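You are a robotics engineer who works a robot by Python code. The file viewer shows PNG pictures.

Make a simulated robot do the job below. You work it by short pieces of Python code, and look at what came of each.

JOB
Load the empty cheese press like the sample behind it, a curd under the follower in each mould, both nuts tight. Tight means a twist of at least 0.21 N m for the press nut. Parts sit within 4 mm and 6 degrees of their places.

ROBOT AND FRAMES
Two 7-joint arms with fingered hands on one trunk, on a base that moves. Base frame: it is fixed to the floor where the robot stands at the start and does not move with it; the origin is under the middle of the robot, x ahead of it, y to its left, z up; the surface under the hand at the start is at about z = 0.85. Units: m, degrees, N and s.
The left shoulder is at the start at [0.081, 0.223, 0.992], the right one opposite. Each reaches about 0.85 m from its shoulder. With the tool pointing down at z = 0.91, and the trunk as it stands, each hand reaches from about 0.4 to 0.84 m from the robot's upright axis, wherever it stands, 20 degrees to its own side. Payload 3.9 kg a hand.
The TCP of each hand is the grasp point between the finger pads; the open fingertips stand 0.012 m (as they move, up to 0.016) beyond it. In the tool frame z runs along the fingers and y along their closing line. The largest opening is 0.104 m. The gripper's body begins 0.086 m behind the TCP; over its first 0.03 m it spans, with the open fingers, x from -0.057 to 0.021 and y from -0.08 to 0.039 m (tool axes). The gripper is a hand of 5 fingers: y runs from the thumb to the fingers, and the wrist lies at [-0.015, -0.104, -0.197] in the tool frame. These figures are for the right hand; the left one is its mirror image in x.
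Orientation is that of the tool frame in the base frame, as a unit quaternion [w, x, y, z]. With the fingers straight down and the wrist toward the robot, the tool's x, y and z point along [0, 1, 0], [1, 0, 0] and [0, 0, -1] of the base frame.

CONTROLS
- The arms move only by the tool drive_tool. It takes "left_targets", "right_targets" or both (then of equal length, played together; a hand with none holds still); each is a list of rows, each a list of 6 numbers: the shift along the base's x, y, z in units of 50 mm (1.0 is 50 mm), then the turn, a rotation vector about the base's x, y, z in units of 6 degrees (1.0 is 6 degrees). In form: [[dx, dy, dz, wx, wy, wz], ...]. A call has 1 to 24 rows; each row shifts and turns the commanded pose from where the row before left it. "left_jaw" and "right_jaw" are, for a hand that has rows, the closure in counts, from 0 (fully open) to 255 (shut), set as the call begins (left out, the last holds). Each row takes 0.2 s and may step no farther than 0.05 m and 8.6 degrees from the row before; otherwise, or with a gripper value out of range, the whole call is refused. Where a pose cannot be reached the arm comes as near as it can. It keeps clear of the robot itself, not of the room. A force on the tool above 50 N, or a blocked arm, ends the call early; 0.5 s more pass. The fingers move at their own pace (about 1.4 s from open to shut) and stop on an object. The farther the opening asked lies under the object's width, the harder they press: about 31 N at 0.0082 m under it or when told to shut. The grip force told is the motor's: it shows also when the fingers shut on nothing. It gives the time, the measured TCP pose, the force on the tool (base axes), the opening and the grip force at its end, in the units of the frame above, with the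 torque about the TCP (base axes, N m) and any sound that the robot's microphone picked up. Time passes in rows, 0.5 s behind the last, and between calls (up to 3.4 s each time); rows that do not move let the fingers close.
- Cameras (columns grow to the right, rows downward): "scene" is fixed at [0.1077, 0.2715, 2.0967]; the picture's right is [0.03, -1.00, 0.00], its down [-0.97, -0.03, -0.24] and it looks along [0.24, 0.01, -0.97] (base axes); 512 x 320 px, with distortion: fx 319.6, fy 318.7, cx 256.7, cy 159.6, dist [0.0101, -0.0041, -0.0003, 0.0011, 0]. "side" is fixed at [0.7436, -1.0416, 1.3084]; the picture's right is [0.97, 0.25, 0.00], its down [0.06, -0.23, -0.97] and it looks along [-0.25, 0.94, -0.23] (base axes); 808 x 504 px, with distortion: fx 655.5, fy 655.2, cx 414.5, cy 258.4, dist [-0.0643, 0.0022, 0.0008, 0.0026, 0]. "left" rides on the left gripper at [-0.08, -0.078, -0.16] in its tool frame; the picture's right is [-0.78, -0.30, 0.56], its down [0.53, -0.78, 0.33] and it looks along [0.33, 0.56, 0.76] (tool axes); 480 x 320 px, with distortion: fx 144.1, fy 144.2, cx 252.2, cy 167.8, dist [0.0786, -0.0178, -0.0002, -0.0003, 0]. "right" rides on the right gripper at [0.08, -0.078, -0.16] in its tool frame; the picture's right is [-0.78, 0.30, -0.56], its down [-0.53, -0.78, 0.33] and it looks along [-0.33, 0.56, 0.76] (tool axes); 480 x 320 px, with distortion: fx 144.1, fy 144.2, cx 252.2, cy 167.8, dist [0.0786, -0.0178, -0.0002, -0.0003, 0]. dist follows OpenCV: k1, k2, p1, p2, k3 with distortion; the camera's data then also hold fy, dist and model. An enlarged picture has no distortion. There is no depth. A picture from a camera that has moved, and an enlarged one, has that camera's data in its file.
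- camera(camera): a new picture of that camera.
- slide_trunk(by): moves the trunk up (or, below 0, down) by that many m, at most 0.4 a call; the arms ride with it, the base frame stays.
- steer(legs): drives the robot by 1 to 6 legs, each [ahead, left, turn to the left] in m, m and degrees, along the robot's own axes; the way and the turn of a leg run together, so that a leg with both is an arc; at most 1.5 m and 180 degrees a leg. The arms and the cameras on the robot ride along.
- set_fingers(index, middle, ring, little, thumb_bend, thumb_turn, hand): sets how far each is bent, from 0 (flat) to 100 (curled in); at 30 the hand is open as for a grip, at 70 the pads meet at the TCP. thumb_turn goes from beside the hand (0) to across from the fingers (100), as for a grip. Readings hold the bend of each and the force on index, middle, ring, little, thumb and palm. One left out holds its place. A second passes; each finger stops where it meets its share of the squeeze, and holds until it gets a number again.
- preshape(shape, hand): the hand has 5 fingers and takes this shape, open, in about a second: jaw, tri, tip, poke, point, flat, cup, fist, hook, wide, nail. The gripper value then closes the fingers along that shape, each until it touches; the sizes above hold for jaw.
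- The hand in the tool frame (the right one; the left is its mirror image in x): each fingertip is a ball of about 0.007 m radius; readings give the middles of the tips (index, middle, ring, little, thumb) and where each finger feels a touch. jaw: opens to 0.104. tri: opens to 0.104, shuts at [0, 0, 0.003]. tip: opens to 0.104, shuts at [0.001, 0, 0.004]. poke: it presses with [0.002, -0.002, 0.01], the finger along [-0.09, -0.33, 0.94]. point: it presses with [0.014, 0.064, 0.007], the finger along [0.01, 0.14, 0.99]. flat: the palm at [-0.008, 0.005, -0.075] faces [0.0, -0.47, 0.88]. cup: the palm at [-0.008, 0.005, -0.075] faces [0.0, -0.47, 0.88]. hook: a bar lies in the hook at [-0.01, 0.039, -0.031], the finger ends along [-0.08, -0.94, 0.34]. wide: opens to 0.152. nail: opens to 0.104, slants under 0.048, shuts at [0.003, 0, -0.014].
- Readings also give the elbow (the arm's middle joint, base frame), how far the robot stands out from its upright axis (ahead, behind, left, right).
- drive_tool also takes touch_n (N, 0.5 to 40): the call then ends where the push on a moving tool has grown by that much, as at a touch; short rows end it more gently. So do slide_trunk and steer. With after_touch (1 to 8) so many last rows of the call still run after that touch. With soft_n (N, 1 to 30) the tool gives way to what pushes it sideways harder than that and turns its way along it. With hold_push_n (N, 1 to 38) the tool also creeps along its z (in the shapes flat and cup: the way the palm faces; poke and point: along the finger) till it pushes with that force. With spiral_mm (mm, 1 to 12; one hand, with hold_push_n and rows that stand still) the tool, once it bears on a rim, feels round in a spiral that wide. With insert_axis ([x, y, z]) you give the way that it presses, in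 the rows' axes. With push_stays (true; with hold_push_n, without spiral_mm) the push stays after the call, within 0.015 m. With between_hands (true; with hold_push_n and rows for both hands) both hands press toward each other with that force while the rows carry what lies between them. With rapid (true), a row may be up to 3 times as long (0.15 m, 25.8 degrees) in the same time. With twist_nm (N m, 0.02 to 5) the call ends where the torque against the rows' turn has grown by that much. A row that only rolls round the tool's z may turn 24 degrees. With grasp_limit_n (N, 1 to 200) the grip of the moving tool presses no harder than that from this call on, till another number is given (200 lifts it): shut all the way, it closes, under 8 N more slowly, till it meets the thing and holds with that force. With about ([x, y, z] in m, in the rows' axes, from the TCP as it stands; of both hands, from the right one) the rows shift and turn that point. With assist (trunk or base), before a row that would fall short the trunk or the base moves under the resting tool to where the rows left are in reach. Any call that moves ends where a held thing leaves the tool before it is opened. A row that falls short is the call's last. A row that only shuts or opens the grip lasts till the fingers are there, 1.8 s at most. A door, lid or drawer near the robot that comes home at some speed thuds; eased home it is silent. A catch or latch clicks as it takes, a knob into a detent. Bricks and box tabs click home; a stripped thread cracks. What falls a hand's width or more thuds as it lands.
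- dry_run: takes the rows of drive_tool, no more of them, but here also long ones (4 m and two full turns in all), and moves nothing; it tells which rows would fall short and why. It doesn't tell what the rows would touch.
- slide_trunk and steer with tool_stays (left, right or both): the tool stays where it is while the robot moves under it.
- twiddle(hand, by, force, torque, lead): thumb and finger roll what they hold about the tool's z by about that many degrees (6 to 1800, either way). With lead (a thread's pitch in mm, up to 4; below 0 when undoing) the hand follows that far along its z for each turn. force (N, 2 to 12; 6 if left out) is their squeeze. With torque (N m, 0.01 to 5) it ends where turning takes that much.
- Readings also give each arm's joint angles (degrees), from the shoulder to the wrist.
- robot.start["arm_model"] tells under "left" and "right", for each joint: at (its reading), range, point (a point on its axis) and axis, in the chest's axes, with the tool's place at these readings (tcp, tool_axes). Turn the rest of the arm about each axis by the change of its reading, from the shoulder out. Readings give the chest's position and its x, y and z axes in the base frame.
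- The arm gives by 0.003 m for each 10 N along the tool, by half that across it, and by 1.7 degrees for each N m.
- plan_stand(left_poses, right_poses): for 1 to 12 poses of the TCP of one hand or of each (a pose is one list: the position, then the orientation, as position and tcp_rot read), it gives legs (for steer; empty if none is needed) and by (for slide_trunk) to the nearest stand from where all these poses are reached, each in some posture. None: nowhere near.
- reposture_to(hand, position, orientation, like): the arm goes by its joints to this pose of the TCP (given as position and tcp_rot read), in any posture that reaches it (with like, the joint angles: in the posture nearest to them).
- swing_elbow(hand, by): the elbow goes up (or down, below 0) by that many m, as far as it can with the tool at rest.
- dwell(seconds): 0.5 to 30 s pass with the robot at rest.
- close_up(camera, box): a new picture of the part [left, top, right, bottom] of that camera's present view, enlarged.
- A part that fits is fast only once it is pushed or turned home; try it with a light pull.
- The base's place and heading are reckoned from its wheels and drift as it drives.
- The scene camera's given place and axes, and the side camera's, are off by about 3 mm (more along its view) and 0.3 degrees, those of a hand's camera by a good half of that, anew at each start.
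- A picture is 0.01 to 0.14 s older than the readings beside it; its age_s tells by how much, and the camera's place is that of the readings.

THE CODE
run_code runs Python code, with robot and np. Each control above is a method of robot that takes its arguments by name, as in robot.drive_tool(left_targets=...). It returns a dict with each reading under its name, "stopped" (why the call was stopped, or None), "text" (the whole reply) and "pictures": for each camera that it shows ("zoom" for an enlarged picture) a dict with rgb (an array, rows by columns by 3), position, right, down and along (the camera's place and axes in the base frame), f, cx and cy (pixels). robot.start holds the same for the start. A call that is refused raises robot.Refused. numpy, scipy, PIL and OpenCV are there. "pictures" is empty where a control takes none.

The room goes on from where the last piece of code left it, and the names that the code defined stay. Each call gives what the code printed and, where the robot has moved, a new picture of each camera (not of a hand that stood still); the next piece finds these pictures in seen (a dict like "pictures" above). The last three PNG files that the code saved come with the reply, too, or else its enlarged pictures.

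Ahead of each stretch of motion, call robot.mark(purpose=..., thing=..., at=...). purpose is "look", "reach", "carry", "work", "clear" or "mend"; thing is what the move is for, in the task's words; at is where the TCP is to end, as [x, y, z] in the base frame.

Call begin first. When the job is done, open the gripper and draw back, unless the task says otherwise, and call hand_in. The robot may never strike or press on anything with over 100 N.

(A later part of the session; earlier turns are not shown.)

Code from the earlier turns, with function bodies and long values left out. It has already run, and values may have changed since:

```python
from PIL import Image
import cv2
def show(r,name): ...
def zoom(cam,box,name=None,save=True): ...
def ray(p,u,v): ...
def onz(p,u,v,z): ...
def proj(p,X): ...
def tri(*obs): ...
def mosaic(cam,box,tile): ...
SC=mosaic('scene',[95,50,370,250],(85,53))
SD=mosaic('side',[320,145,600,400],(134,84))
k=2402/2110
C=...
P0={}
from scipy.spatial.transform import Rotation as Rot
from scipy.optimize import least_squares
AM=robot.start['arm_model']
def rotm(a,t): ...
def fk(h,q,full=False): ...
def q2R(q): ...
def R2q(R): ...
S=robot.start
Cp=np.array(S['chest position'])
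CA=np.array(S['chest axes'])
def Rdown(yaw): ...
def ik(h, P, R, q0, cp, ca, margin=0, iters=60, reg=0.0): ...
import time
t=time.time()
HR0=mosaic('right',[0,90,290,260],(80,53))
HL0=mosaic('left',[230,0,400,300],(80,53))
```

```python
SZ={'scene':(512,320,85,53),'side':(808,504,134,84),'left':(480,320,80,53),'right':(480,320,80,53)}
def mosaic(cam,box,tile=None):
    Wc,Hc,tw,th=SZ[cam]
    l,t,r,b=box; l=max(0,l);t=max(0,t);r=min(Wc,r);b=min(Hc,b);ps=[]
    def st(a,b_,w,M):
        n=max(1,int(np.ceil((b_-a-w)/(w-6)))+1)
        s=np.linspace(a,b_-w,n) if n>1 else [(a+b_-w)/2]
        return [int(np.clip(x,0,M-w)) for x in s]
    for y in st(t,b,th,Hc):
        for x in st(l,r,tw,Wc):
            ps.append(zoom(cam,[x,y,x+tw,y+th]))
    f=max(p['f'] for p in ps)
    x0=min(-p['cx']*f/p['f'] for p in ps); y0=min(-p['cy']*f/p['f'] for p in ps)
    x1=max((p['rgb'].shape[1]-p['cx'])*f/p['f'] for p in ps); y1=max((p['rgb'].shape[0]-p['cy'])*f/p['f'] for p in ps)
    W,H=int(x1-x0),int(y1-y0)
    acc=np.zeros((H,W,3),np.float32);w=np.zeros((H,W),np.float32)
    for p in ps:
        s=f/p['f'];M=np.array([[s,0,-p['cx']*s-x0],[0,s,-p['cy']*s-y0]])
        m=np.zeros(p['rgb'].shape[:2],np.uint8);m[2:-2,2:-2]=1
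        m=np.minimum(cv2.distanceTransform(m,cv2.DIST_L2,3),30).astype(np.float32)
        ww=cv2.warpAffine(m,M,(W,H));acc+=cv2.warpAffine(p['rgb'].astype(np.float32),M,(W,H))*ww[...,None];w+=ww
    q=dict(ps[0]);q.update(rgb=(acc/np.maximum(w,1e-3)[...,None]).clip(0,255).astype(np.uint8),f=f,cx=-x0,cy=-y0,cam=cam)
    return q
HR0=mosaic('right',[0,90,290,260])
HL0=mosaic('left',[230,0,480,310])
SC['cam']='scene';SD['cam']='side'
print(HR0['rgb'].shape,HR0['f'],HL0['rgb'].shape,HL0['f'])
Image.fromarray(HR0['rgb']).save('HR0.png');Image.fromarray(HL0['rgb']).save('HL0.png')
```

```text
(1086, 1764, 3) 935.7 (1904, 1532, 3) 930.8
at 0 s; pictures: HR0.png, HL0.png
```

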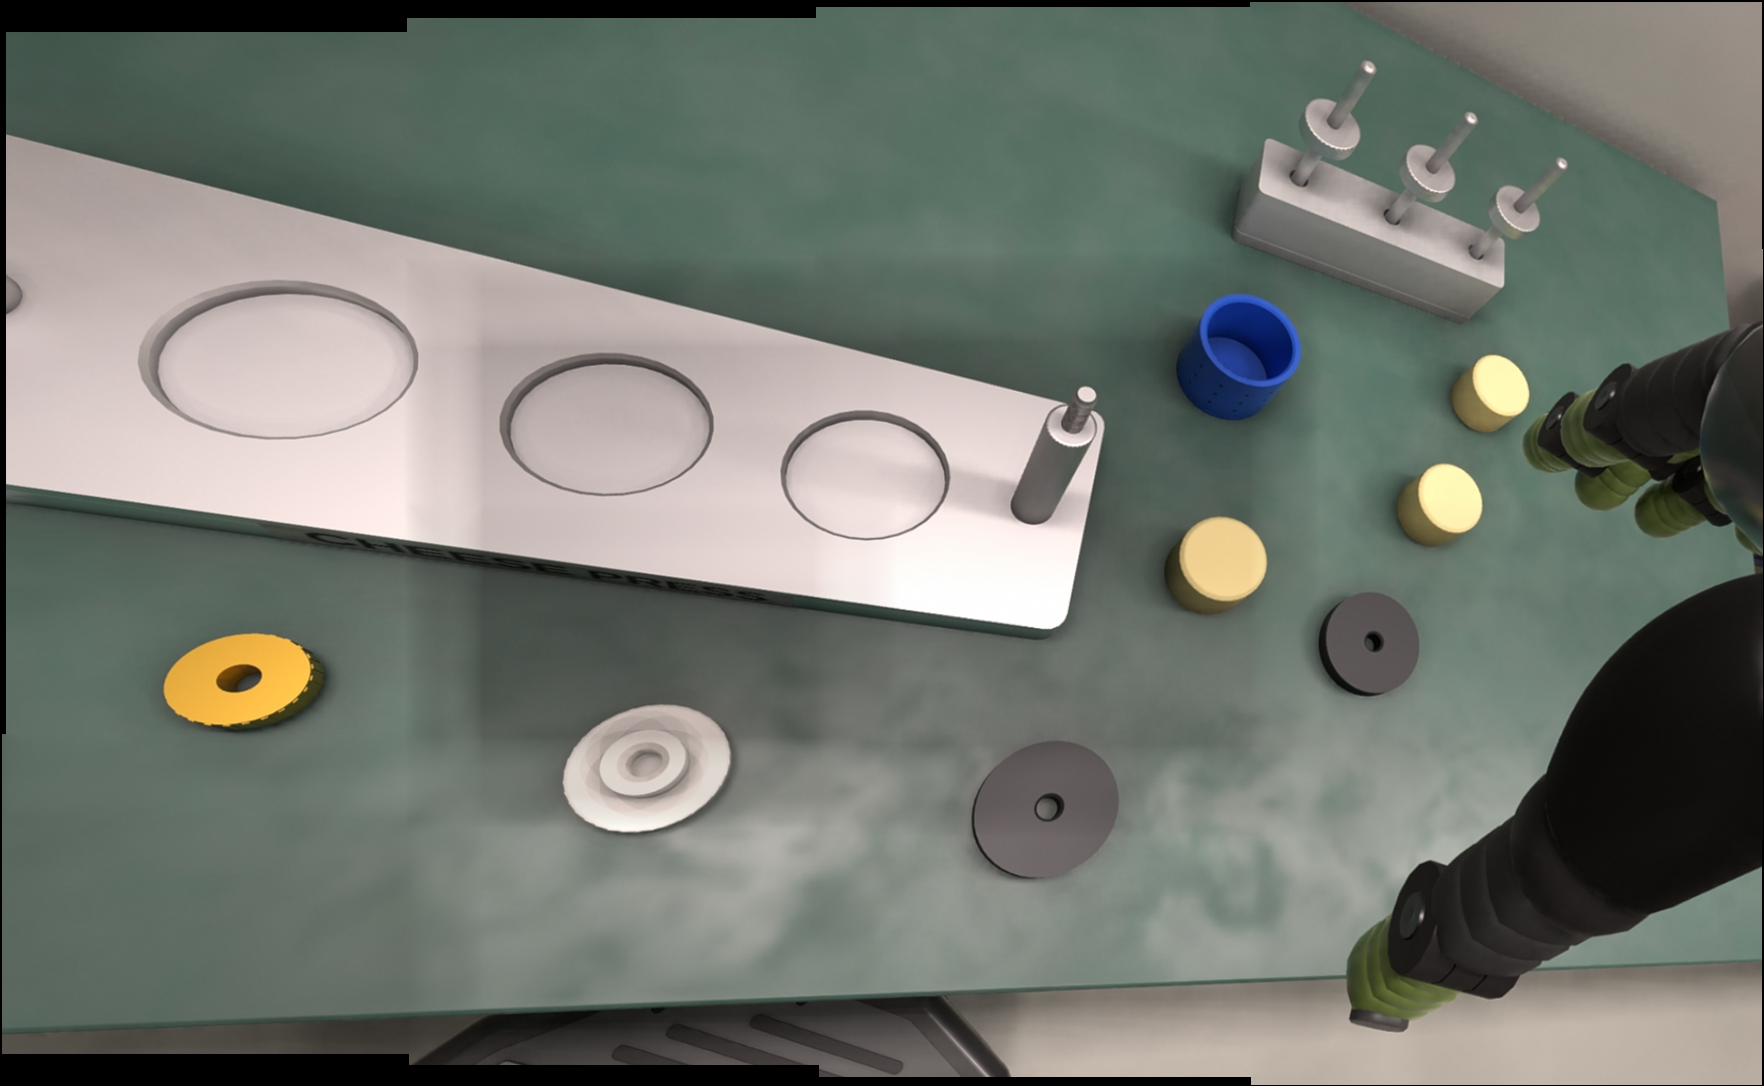

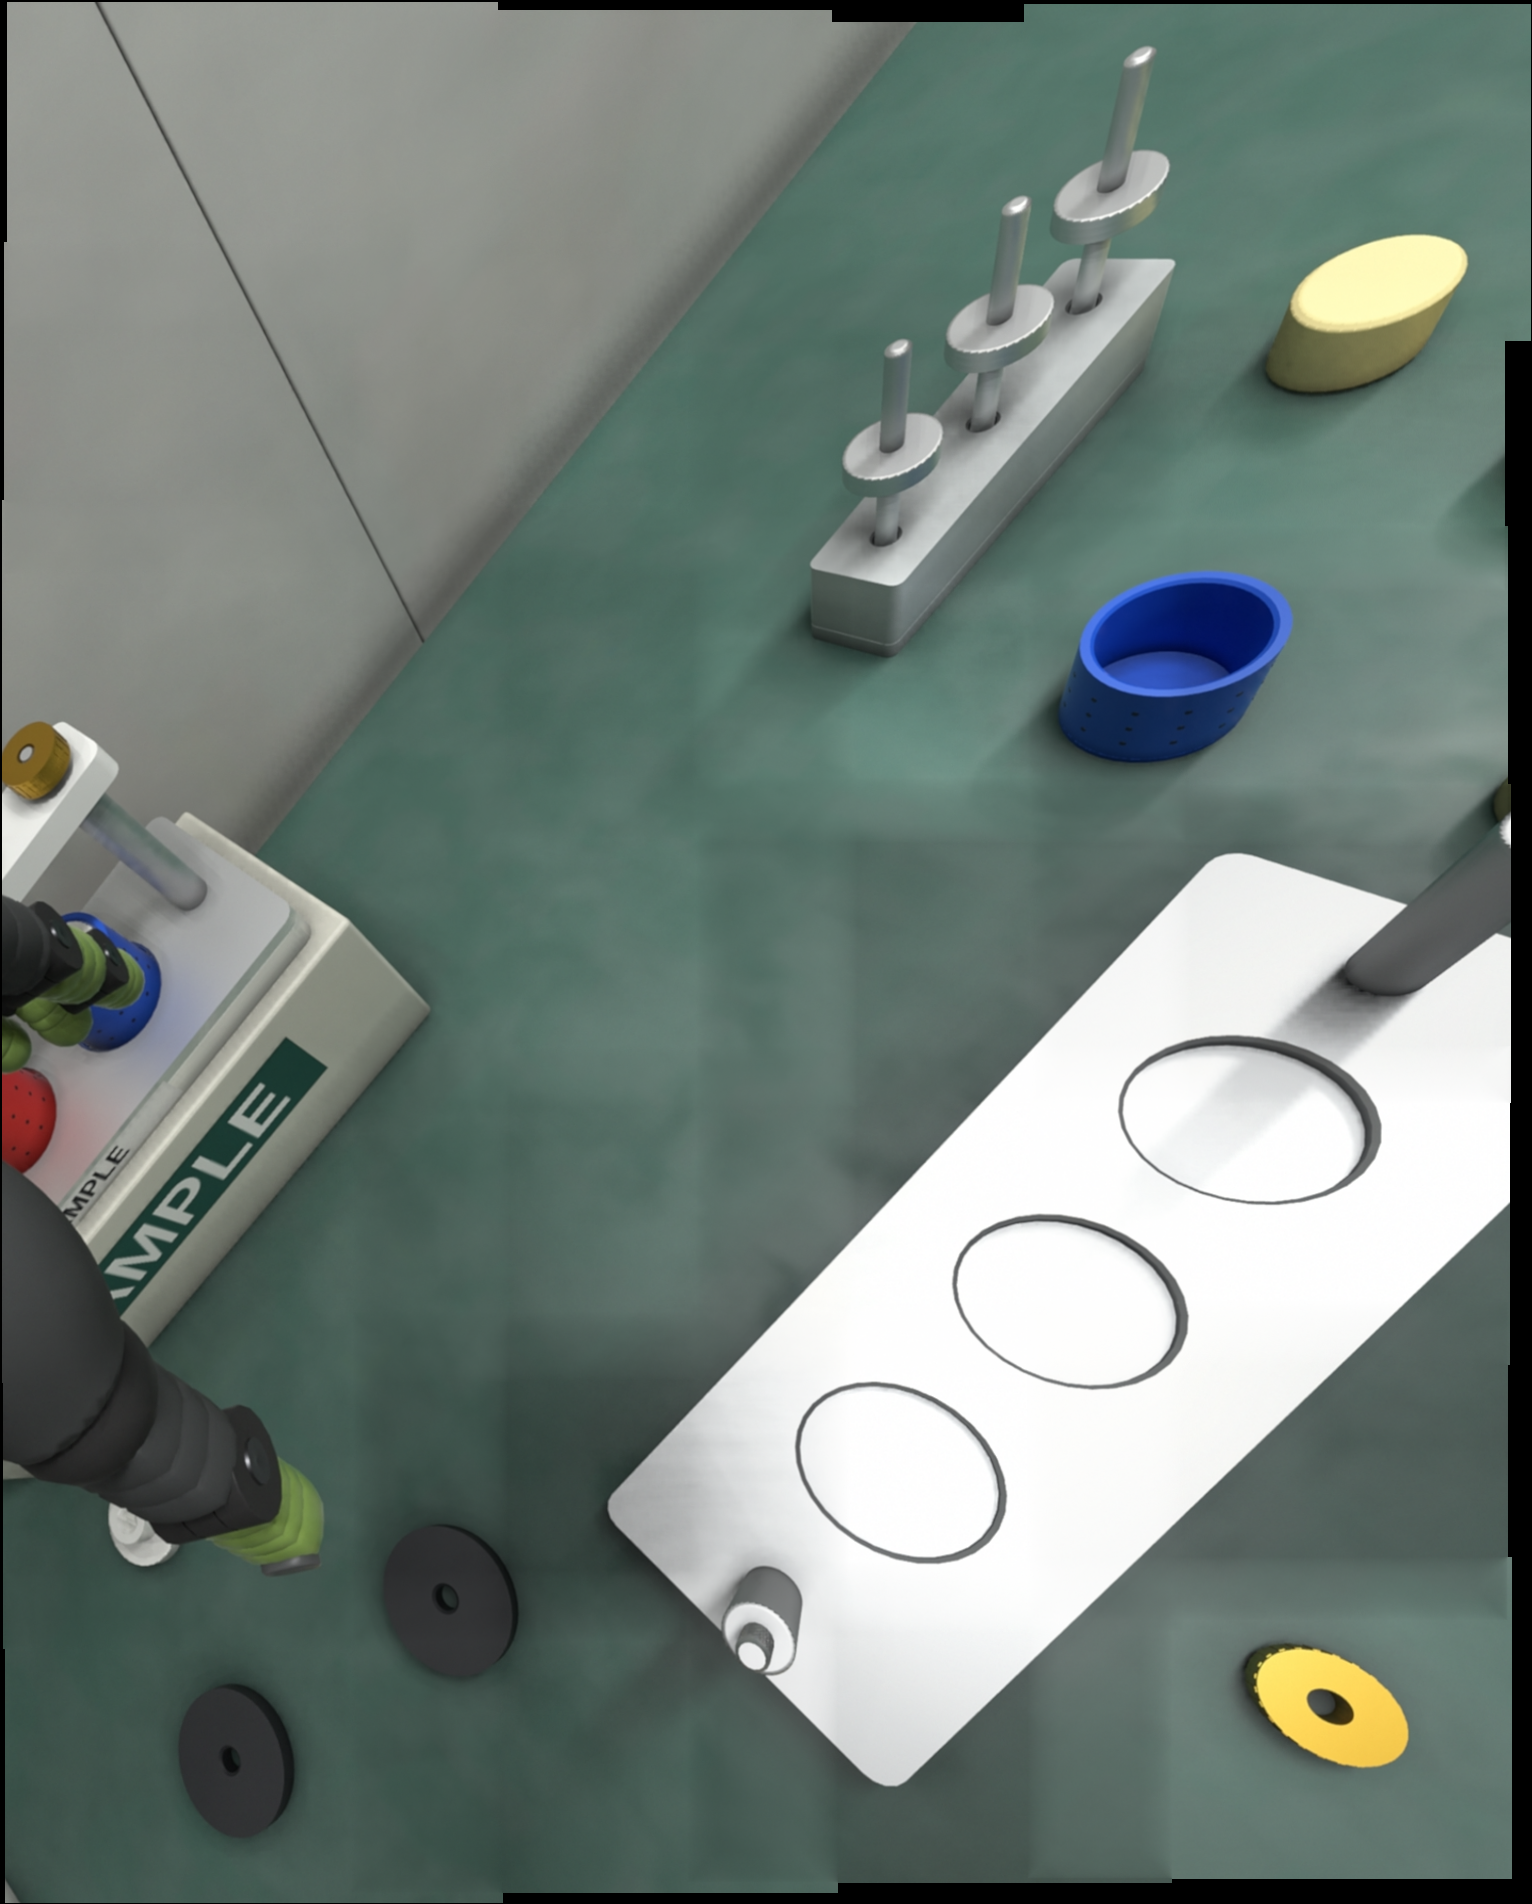

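```python
OB=[]
for n,(a,b) in C.items():
    if n in('yellow','postLb','postRb'):continue
    OB.append(('SC',n,a,1.0));OB.append(('SD',n,(b[0]*k,b[1]*k),3.0 if n.startswith('rec') else 1.5))
hr={'postR':(1086.5,395),'postRsh':(1072,425),'pl1':(1368.5,67),'pl2':(1470.5,118),'pl3':(1561.5,163),'fl1':(1332,123.5),'fl2':(1430.5,169),'fl3':(1518,207.5),
'hole1':(1299,178),'hole2':(1393,217),'hole3':(1477,252),'blue':(1250,340),'curd1':(1223,557),'curd2':(1449,498),'curd3':(1500,385),'w1':(1049,807),'w2':(1373.5,641.5),'fol1':(645,762.5),'nut1':(238.5,678),'recM':(610,423),'recR':(867,474),'recL':(286,359)}
hl={'postL':(752,1656),'postLsh':(759,1638),'pl1':(899,347),'pl2':(1017,204),'pl3':(1141,55),'hole1':(886,537),'hole2':(983,420),'hole3':(1084,303),'blue':(1185,634),'curd3':(1378,282),'w3':(446,1598),'w4':(230,1760),'nut1':(1330,1706.5),'snutR':(25.5,753),'recL':(899,1470),'recM':(1068,1300),'recR':(1247,1119)}
for n,a in hr.items():OB.append(('HR0',n,a,4. if n.startswith(('rec','blue','curd')) else 1.5))
for n,a in hl.items():OB.append(('HL0',n,a,4. if n.startswith(('rec','blue','curd')) else 1.5))
RAW={'SC':SC,'SD':SD,'HR0':HR0,'HL0':HL0}
def adj(p,x):
    # x: 3 shift + 3 rotvec in camera axes
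    A=np.array([p['right'],p['down'],p['along']],float).T
    U,_,Vt=np.linalg.svd(A);A=U@Vt
    B=A@Rot.from_rotvec(x[3:]).as_matrix()
    q=dict(p);q.update(position=np.array(p['position'])+A@x[:3],right=B[:,0],down=B[:,1],along=B[:,2]);return q
names=sorted({o[1] for o in OB});cams=['scene','side','right','left']
sig={'scene':np.r_[.003,.003,.005,[np.radians(.3)]*3],'side':np.r_[.003,.003,.005,[np.radians(.3)]*3],'right':np.r_[[.0016]*3,[np.radians(.17)]*3],'left':np.r_[[.0016]*3,[np.radians(.17)]*3]}
groups=[['w1','w2','w3','w4','w5'],['curd1','curd2','curd3'],['pl1','pl2','pl3'],['postL','postR'],['postLsh','postRsh'],['nut1','nut2'],['fol1','fol2'],['bar0','bar1','bar2'],['recL','recM','recR'],['splL','splM','splR']]
def res(v):
    cx={c:v[6*i:6*i+6] for i,c in enumerate(cams)};X={n:v[24+3*i:27+3*i] for i,n in enumerate(names)}
    pc={n:adj(p,cx[p['cam']]) for n,p in RAW.items()}
    r=[(proj(pc[im],X[n])-a)/s for im,n,a,s in OB]
    r+=[cx[c]/sig[c] for c in cams]
    for g in groups:
        z=np.array([X[n][2] for n in g]);r.append((z-z.mean())/.0003)
    for a,b in [('postL','postLsh'),('postR','postRsh')]: r.append((X[a]-X[b])[:2]/.0002)
    return np.concatenate(r)
v0=np.r_[np.zeros(24),np.concatenate([P0[n] for n in names])]
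sol=least_squares(res,v0,loss='soft_l1',x_scale=0.001)
CX={c:sol.x[6*i:6*i+6] for i,c in enumerate(cams)}
X0={n:sol.x[24+3*i:27+3*i] for i,n in enumerate(names)}
for c in cams:print(c,CX[c][:3]*1000,np.degrees(CX[c][3:]))
for n in names:print(n,X0[n],(X0[n]-P0[n])*1000)
r=res(sol.x)[:2*len(OB)].reshape(-1,2);print('rms',r.std())
for o,e in zip(OB,r):
    if np.abs(e).max()>1.5:print(o,e)
```

```text
scene [-0.9072 -0.0869  2.8202] [ 0.1609  0.135  -0.0497]
side [-0.2209 -0.799  -1.8586] [-0.0811  0.0396  0.0429]
right [-0.6844  0.9207 -0.9836] [-0.0245 -0.111  -0.0504]
left [ 0.0146 -1.7587  0.5956] [ 0.0078 -0.0815 -0.0504]
bar0 [0.4323 0.8483 0.8647] [ 2.7688 -3.1596 -1.152 ]
bar1 [0.3802 0.8132 0.8647] [ 2.7975 -3.3734 -0.751 ]
bar2 [0.3126 0.7669 0.8647] [ 2.8806 -3.2768 -0.9014]
blue [0.5877 0.0448 0.8961] [ 2.3472 -2.0624  0.1418]
curd1 [ 0.4806 -0.0017  0.8818] [ 2.3926 -1.9512  0.0184]
curd2 [ 0.585  -0.0973  0.8818] [ 2.6818 -1.8586  0.4208]
curd3 [ 0.6796 -0.098   0.8818] [ 2.4817 -1.8969  0.436 ]
fl1 [0.6977 0.0734 0.9504] [ 2.2084 -1.5635 -0.0671]
fl2 [0.7193 0.0173 0.9504] [ 2.331  -1.7464  0.1194]
fl3 [ 0.7406 -0.0387  0.9505] [ 2.3586 -1.6368  0.2827]
fol1 [0.3089 0.1338 0.875 ] [ 2.7946 -2.6088  0.0149]
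fol2 [0.4668 0.6171 0.875 ] [ 2.6224 -2.7341 -0.7446]
hole1 [0.6978 0.0731 0.9005] [ 2.3295 -1.6148 -0.0917]
hole2 [0.7194 0.0166 0.9005] [ 2.5324 -1.7288  0.2307]
hole3 [ 0.7406 -0.0393  0.9006] [ 2.466  -1.5402  0.1736]
nut1 [0.2895 0.2364 0.8648] [ 2.9585 -2.2724 -0.2352]
nut2 [0.144  0.5177 0.8647] [ 3.0996 -3.0227 -0.4387]
pl1 [0.6975 0.0734 0.996 ] [ 2.1232 -1.5919 -0.0481]
pl2 [0.7193 0.0175 0.996 ] [ 2.159  -1.65    0.0268]
pl3 [ 0.7406 -0.0386  0.996 ] [ 2.1273 -1.7112  0.1678]
postL [0.3547 0.3542 0.9964] [ 2.4548 -1.8649 -0.5562]
postLsh [0.3547 0.3541 0.9685] [ 2.4042 -1.9146 -0.2888]
postR [0.4584 0.0834 0.9964] [ 2.285  -1.8311  0.0103]
postRsh [0.4584 0.0833 0.9686] [ 2.7176 -1.6527 -0.1049]
recL [0.3772 0.2951 0.8741] [ 2.3932 -2.6115  0.2192]
recM [0.4062 0.2187 0.8741] [ 2.3326 -2.3774  0.1566]
recR [0.4355 0.1421 0.8742] [ 2.4068 -2.2361 -0.1663]
snutR [0.688  0.407  1.1165] [ 2.1368 -1.5381 -0.5155]
splL [0.607  0.6193 1.1683] [ 2.0822 -1.7144 -1.1783]
splM [0.6361 0.5424 1.1682] [ 2.0262 -1.6424 -0.715 ]
splR [0.6654 0.466  1.1683] [ 2.0767 -1.4324 -0.7923]
w1 [0.35   0.0069 0.8626] [ 2.6579 -2.3318  0.2381]
w2 [ 0.4906 -0.0965  0.8626] [ 2.4519 -2.0196  0.3407]
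w3 [0.3872 0.475  0.8627] [ 2.7779 -2.6408 -0.6824]
w4 [0.3577 0.6046 0.8627] [ 2.8439 -3.0775 -0.7426]
w5 [0.1005 0.6464 0.8627] [ 3.2011 -3.3208 -0.7573]
rms 0.3285665831924639
at 0 s; pictures: none, as the robot has not moved
```

```python
robot.mark(purpose='reach',thing='working height at the cheese press',at=[0.47,0.39,1.17])
r=robot.slide_trunk(by=0.18,tool_stays='both');print(r['text']);LAST=r
```

```text
time_s: 3.2
left_position: [0.4716, 0.3888, 1.1673]
left_tcp_rot: [0.001, 0.707, 0.707, -0.001]
left_contact_force: [-1.0, 0.0, -0.2]
left_ft_torque: [0.0, 0.01, 0.01]
left_grip_width: 0.1037
left_grasp_force: 0.1
left_shape: jaw
left_bend: [30.0, 30.0, 30.0, 30.0, 30.0, 97.0]
left_finger forces: [0.1, 0.0, 0.1, 0.0, 0.1, 0.0]
left_fingertips: [[-0.0061, 0.0577, 0.0027], [0.0116, 0.0593, 0.0033], [0.0285, 0.0595, -0.0005], [0.0429, 0.0571, -0.019], [-0.0002, -0.0592, 0.002]]
left_joint angles: [105.8, 72.2, -73.6, 101.5, 82.2, -86.0, 28.6]
left_elbow: [0.133, 0.5275, 1.2221]
right_position: [0.3691, -0.0235, 1.1637]
right_tcp_rot: [-0.001, 0.707, 0.707, -0.002]
right_contact_force: [-0.4, 0.2, -0.3]
right_ft_torque: [0.0, 0.02, -0.03]
right_grip_width: 0.1034
right_grasp_force: 0.1
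right_shape: jaw
right_bend: [30.0, 30.0, 30.0, 30.0, 30.0, 97.0]
right_finger forces: [0.0, 0.0, 0.0, 0.0, 0.0, 0.0]
right_fingertips: [[0.0066, 0.058, 0.0034], [-0.0113, 0.0591, 0.0036], [-0.0281, 0.0587, -0.0001], [-0.0431, 0.0562, -0.0189], [0.0003, -0.0596, 0.0019]]
right_joint angles: [120.3, 24.7, -82.8, 119.6, 85.2, -97.0, 94.2]
right_elbow: [0.2836, -0.3414, 1.3349]
trunk travel left (down, up): [-0.305, 0.086]
robot x, y, heading: [0.0007, 0.001, -0.1]
stands out: [0.547, 0.366, 0.599, 0.401]
chest position: [-0.0202, 0.0034, 1.1879]
chest axes: [[0.9995, -0.0001, -0.0312], [0.0, 1.0, -0.0016], [0.0312, 0.0016, 0.9995]]
at 3 s; pictures: scene, side
```

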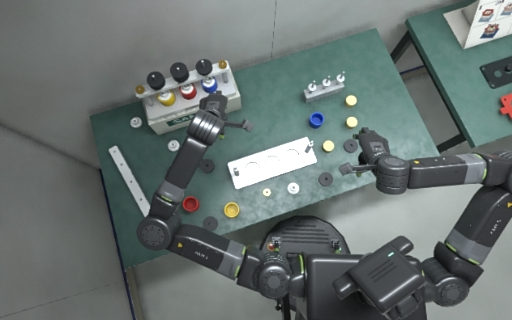

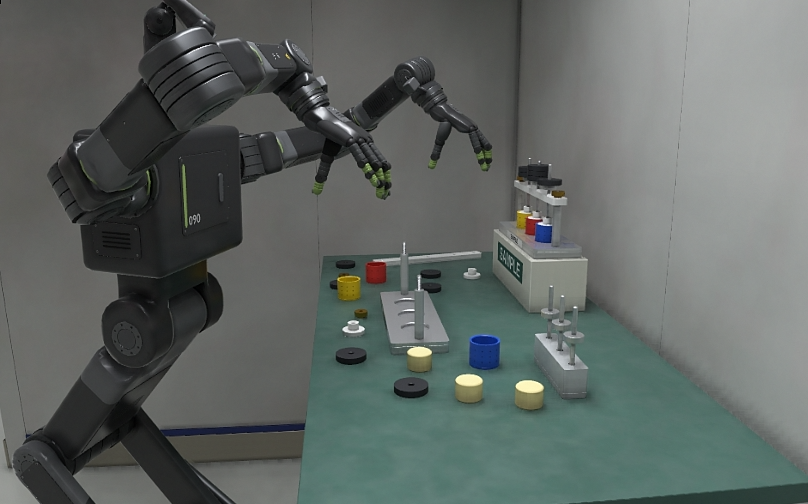

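```python
def cal(p): return adj(p,CX[p['cam']])
SC1=mosaic('scene',[150,130,270,245])
Image.fromarray(SC1['rgb']).save('SC1.png')
Cp1=np.array(r['chest position']);CA1=np.array(r['chest axes'])
def stance(x,y,th):
    Rz=rotm(np.array([0,0,1.]),np.radians(th));return np.array([x,y,0])+Rz@Cp1,CA1@Rz.T
T_=dict(X0);T_.update(red=np.array([.231,.527,.896]),yellow=np.array([.214,.37,.896]),w6=np.array([.16,.447,.863]),fol3=np.array([.56,.78,.875]))
QS={h:r[h+'_joint angles'] for h in ['left','right']}
def yawr(h,P,cp,ca,th):
    ok=[]
    for yaw in range(-90,136,15) if h=='left' else range(-135,91,15):
        q,e=ik(h,P,Rdown(yaw+th),QS[h],cp,ca,margin=4,iters=25)
        if e<1e-3: ok.append(yaw+th)
    return (min(ok),max(ok)) if ok else None
for st_ in [(0.0,0.10,21),(0.02,0.14,21),(0.03,0.12,15)]:
    cp,ca=stance(*st_);print(st_)
    for h,L in {'left':['yellow','red','w5','w6','nut2','nut1','fol2','fol3','bar2','w3','recL','recM','recR','postL','postR'],'right':['blue','curd3','pl3','pl1','w1','w2','fol1','nut1','recL','recM','recR','postR']}.items():
        print(h,{n:yawr(h,T_[n],cp,ca,st_[2]) for n in L})
```

```text
(0.0, 0.1, 21)
left {'yellow': (-69, -39), 'red': (-69, 111), 'w5': (-69, 141), 'w6': (-69, -24), 'nut2': (-69, 111), 'nut1': (-69, 66), 'fol2': (-54, 126), 'fol3': None, 'bar2': (-39, 156), 'w3': (-69, 126), 'recL': (-69, 96), 'recM': (-69, 96), 'recR': (-69, 66), 'postL': (-69, 126), 'postR': (-69, 36)}
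right {'blue': (-114, 111), 'curd3': (-114, 96), 'pl3': (-69, 66), 'pl1': (-69, 96), 'w1': (-39, 111), 'w2': (-84, 111), 'fol1': (-24, 111), 'nut1': (-24, 111), 'recL': (-54, 111), 'recM': (-54, 111), 'recR': (-54, 111), 'postR': (-84, 111)}
(0.02, 0.14, 21)
left {'yellow': (-69, -69), 'red': (-69, 111), 'w5': (-69, 141), 'w6': (-69, -54), 'nut2': (-69, -24), 'nut1': (-69, 66), 'fol2': (-69, 141), 'fol3': None, 'bar2': (-69, 156), 'w3': (-69, 126), 'recL': (-69, 96), 'recM': (-69, 96), 'recR': (-69, 51), 'postL': (-69, 126), 'postR': (-69, 21)}
right {'blue': (-114, 111), 'curd3': (-114, 96), 'pl3': (-84, 81), 'pl1': (-99, 96), 'w1': (81, 111), 'w2': (-84, 111), 'fol1': (96, 111), 'nut1': (-24, 111), 'recL': (-54, 111), 'recM': (-54, 111), 'recR': (-54, 111), 'postR': (-84, 111)}
(0.03, 0.12, 15)
left {'yellow': (-75, -75), 'red': (-75, 105), 'w5': (-75, 135), 'w6': (-75, -60), 'nut2': (-75, -15), 'nut1': (-75, 45), 'fol2': (-75, 150), 'fol3': (30, 60), 'bar2': (-75, 150), 'w3': (-75, 120), 'recL': (-75, 75), 'recM': (-75, 90), 'recR': (-75, 90), 'postL': (-75, 105), 'postR': (-75, 45)}
right {'blue': (-120, 105), 'curd3': (-120, 90), 'pl3': (-75, 75), 'pl1': (-75, 90), 'w1': (75, 105), 'w2': (-90, 105), 'fol1': (-15, 105), 'nut1': (-30, 105), 'recL': (-60, 105), 'recM': (-60, 105), 'recR': (-60, 105), 'postR': (-90, 105)}
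at 3 s; pictures: SC1.png
```

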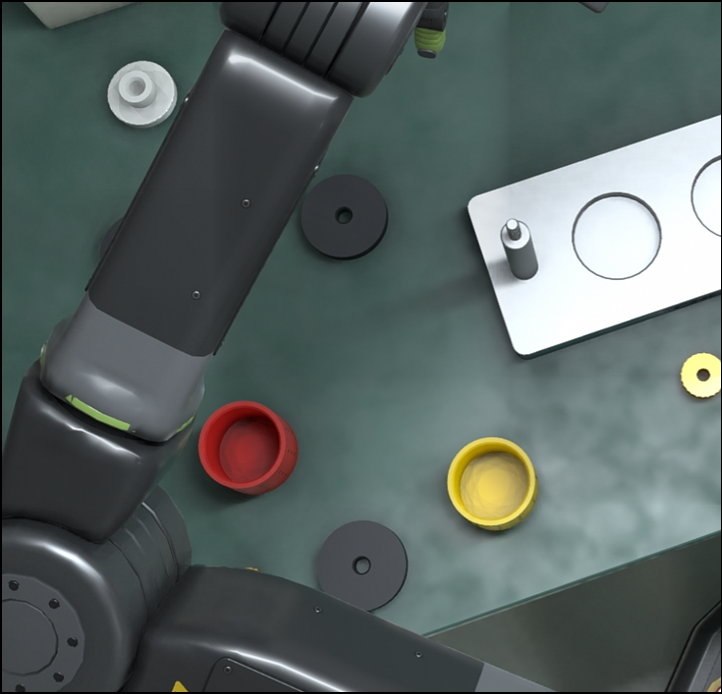

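```python
c1=cal(SC1)
X0['red']=onz(c1,244.5,445,0.8958);X0['yellow']=onz(c1,491,481.5,0.8958);X0['w6']=onz(c1,362,564.5,0.8627)
c0=cal(SC)
X0['fol3']=onz(c0,239,427,0.875);X0['bar3']=onz(c0,274,901,.8647);X0['bar4']=onz(c0,320,985,.8647)
for n in ['red','yellow','w6','fol3','bar3','bar4']:print(n,X0[n])
print(onz(c1,344,215,.8627),X0['w3'])
robot.mark(purpose='reach',thing='stand square to the cheese press',at=[0.28,0.56,1.167])
r=robot.steer(legs=[[-0.014,0.032,21]]);print(r['text'])
r=robot.preshape(shape='tri',hand='right');r=robot.preshape(shape='tri',hand='left');print(r['text']);LAST=r
```

```text
red [0.2311 0.5205 0.8958]
yellow [0.214  0.3665 0.8958]
w6 [0.1625 0.4473 0.8627]
fol3 [0.5606 0.78   0.875 ]
bar3 [0.245  0.721  0.8647]
bar4 [0.1932 0.6855 0.8647]
[0.387  0.4749 0.8627] [0.3872 0.475  0.8627]
time_s: 5.2
left_position: [0.287, 0.5601, 1.1685]
left_tcp_rot: [0.001, 0.57, 0.822, -0.001]
left_contact_force: [0.1, -0.4, -0.6]
left_ft_torque: [-0.01, -0.02, 0.0]
left_grip_width: 0.1037
left_grasp_force: 0.1
left_shape: jaw
left_bend: [30.0, 30.0, 30.0, 30.0, 30.0, 97.0]
left_finger forces: [0.1, 0.0, 0.0, 0.0, 0.0, 0.0]
left_fingertips: [[-0.0061, 0.0577, 0.0027], [0.0116, 0.0593, 0.0033], [0.0285, 0.0595, -0.0005], [0.0429, 0.0571, -0.019], [-0.0002, -0.0592, 0.002]]
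left_joint angles: [105.9, 72.2, -73.6, 101.4, 82.2, -86.1, 28.5]
left_elbow: [-0.0796, 0.5717, 1.2221]
right_position: [0.3345, 0.1369, 1.165]
right_tcp_rot: [0.001, 0.57, 0.822, -0.001]
right_contact_force: [-0.1, -0.9, 0.3]
right_ft_torque: [-0.02, -0.01, -0.03]
right_grip_width: 0.1034
right_grasp_force: 0.0
right_shape: jaw
right_bend: [30.0, 30.0, 30.0, 30.0, 30.0, 97.0]
right_finger forces: [0.1, 0.0, 0.0, 0.1, 0.0, 0.1]
right_fingertips: [[0.0066, 0.058, 0.0034], [-0.0113, 0.0591, 0.0036], [-0.0281, 0.0587, -0.0001], [-0.0431, 0.0562, -0.0189], [0.0003, -0.0596, 0.0019]]
right_joint angles: [120.3, 24.6, -82.7, 119.6, 85.3, -97.0, 94.2]
right_elbow: [0.3695, -0.1912, 1.3365]
trunk travel left (down, up): [-0.302, 0.089]
robot x, y, heading: [-0.019, 0.0288, 20.1]
stands out: [0.547, 0.366, 0.6, 0.401]
chest position: [-0.0383, 0.0238, 1.1873]
chest axes: [[0.9364, 0.3496, -0.0309], [-0.3498, 0.9368, -0.0019], [0.0283, 0.0126, 0.9995]]
time_s: 7.0
left_position: [0.2856, 0.5578, 1.1693]
left_tcp_rot: [0.001, 0.57, 0.822, -0.001]
left_contact_force: [0.4, 0.8, 0.6]
left_ft_torque: [-0.01, -0.03, -0.01]
left_grip_width: 0.1021
left_grasp_force: 0.2
left_shape: tri
left_bend: [31.0, 30.0, 92.0, 92.0, 30.0, 97.0]
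left_finger forces: [0.1, 0.1, 0.0, 0.0, 0.1, 0.0]
left_fingertips: [[-0.0079, 0.0572, 0.0036], [0.0096, 0.059, 0.0039], [0.0247, -0.008, -0.0507], [0.0359, -0.0086, -0.0551], [-0.0002, -0.0592, 0.002]]
left_joint angles: [105.9, 72.2, -73.6, 101.4, 82.2, -86.1, 28.6]
left_elbow: [-0.0796, 0.5717, 1.2221]
right_position: [0.3344, 0.1359, 1.1641]
right_tcp_rot: [0.0, 0.57, 0.822, -0.002]
right_contact_force: [-0.4, -0.3, 1.1]
right_ft_torque: [0.02, -0.01, 0.04]
right_grip_width: 0.102
right_grasp_force: 0.1
right_shape: tri
right_bend: [31.0, 30.0, 95.0, 96.0, 30.0, 97.0]
right_finger forces: [0.1, 0.1, 0.0, 0.0, 0.0, 0.1]
right_fingertips: [[0.0081, 0.0584, 0.0036], [-0.0095, 0.0587, 0.0043], [-0.0252, -0.0072, -0.0544], [-0.0376, -0.0079, -0.0615], [0.0008, -0.0603, 0.0024]]
right_joint angles: [120.3, 24.6, -82.7, 119.6, 85.3, -97.0, 94.2]
right_elbow: [0.3695, -0.1912, 1.3365]
trunk travel left (down, up): [-0.302, 0.089]
robot x, y, heading: [-0.019, 0.0288, 20.1]
stands out: [0.547, 0.366, 0.599, 0.401]
chest position: [-0.038, 0.0235, 1.1873]
chest axes: [[0.9364, 0.3496, -0.031], [-0.3498, 0.9368, -0.0016], [0.0285, 0.0123, 0.9995]]
at 7 s; pictures: scene, right, left, side
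```

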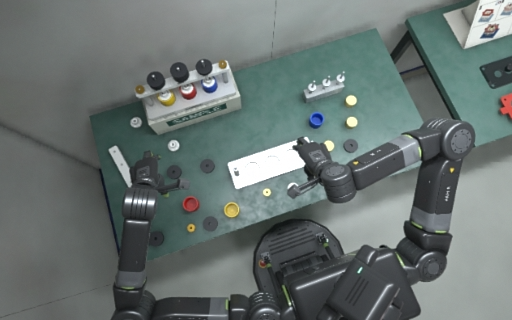

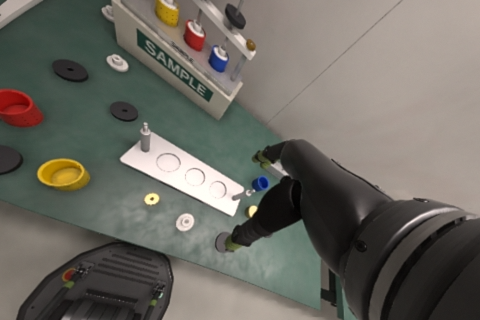

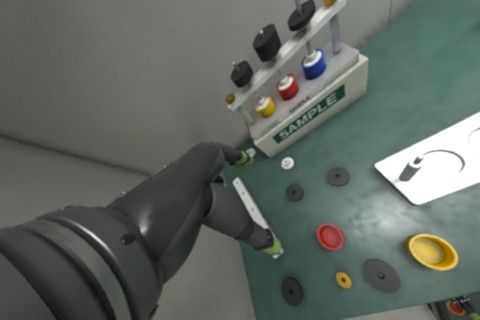

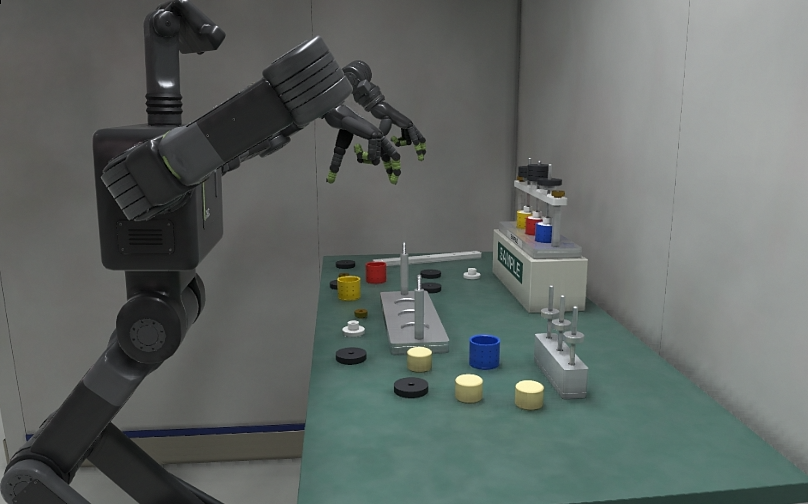

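```python
HR1=mosaic('right',[30,40,290,255]);HL1=mosaic('left',[265,140,480,310])
def crop(p,X,half=70,scale=2):
    u,v=proj(p,X);u0,v0=int(round(u-half)),int(round(v-half))
    M=np.array([[scale,0,-u0*scale],[0,scale,-v0*scale]],float)
    q=dict(p);q.update(rgb=cv2.warpAffine(p['rgb'],M,(int(2*half*scale),int(2*half*scale)),flags=cv2.INTER_CUBIC),f=p['f']*scale,cx=(p['cx']-u0)*scale,cy=(p['cy']-v0)*scale);return q
def circ(c,r,n=72,R=None):
    a=np.linspace(0,2*np.pi,n,endpoint=False);d=np.c_[np.cos(a),np.sin(a),0*a]
    if R is not None:d=d@R.T
    return np.asarray(c)+r*d
def draw(p,items,img=None,gam=1.0):
    img=(255*(p['rgb']/255.)**gam).astype(np.uint8) if img is None else img
    for it in items:
        pts=proj(p,it[0]).reshape(-1,2);col=it[1] if len(it)>1 else (255,0,255)
        for u,v in pts:
            if np.isfinite(u) and abs(u)<1e4 and abs(v)<1e4: cv2.circle(img,(int(round(u*16)),int(round(v*16))),14,col,-1,cv2.LINE_AA,4)
    return img
RAD={'w':.028,'nut':.014,'fol':.011,'red':.027,'blue':.027,'yellow':.027,'rec':.0295,'curd':.0195,'postLsh':.008,'postRsh':.008,'fl':.016}
def rad(n):
    for k_ in sorted(RAD,key=len,reverse=True):
        if n.startswith(k_):return RAD[k_]
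items=[(circ(X0[n],rad(n),36),) for n in X0 if rad(n)]+[(X0[n],(0,255,255)) for n in X0]
Image.fromarray(draw(cal(HR1),items)).save('a.png');Image.fromarray(draw(cal(HL1),items)).save('b.png')
zoom('side',[310,95,444,190],'hand')
```

```text
at 7 s; pictures: a.png, b.png, hand.png
```

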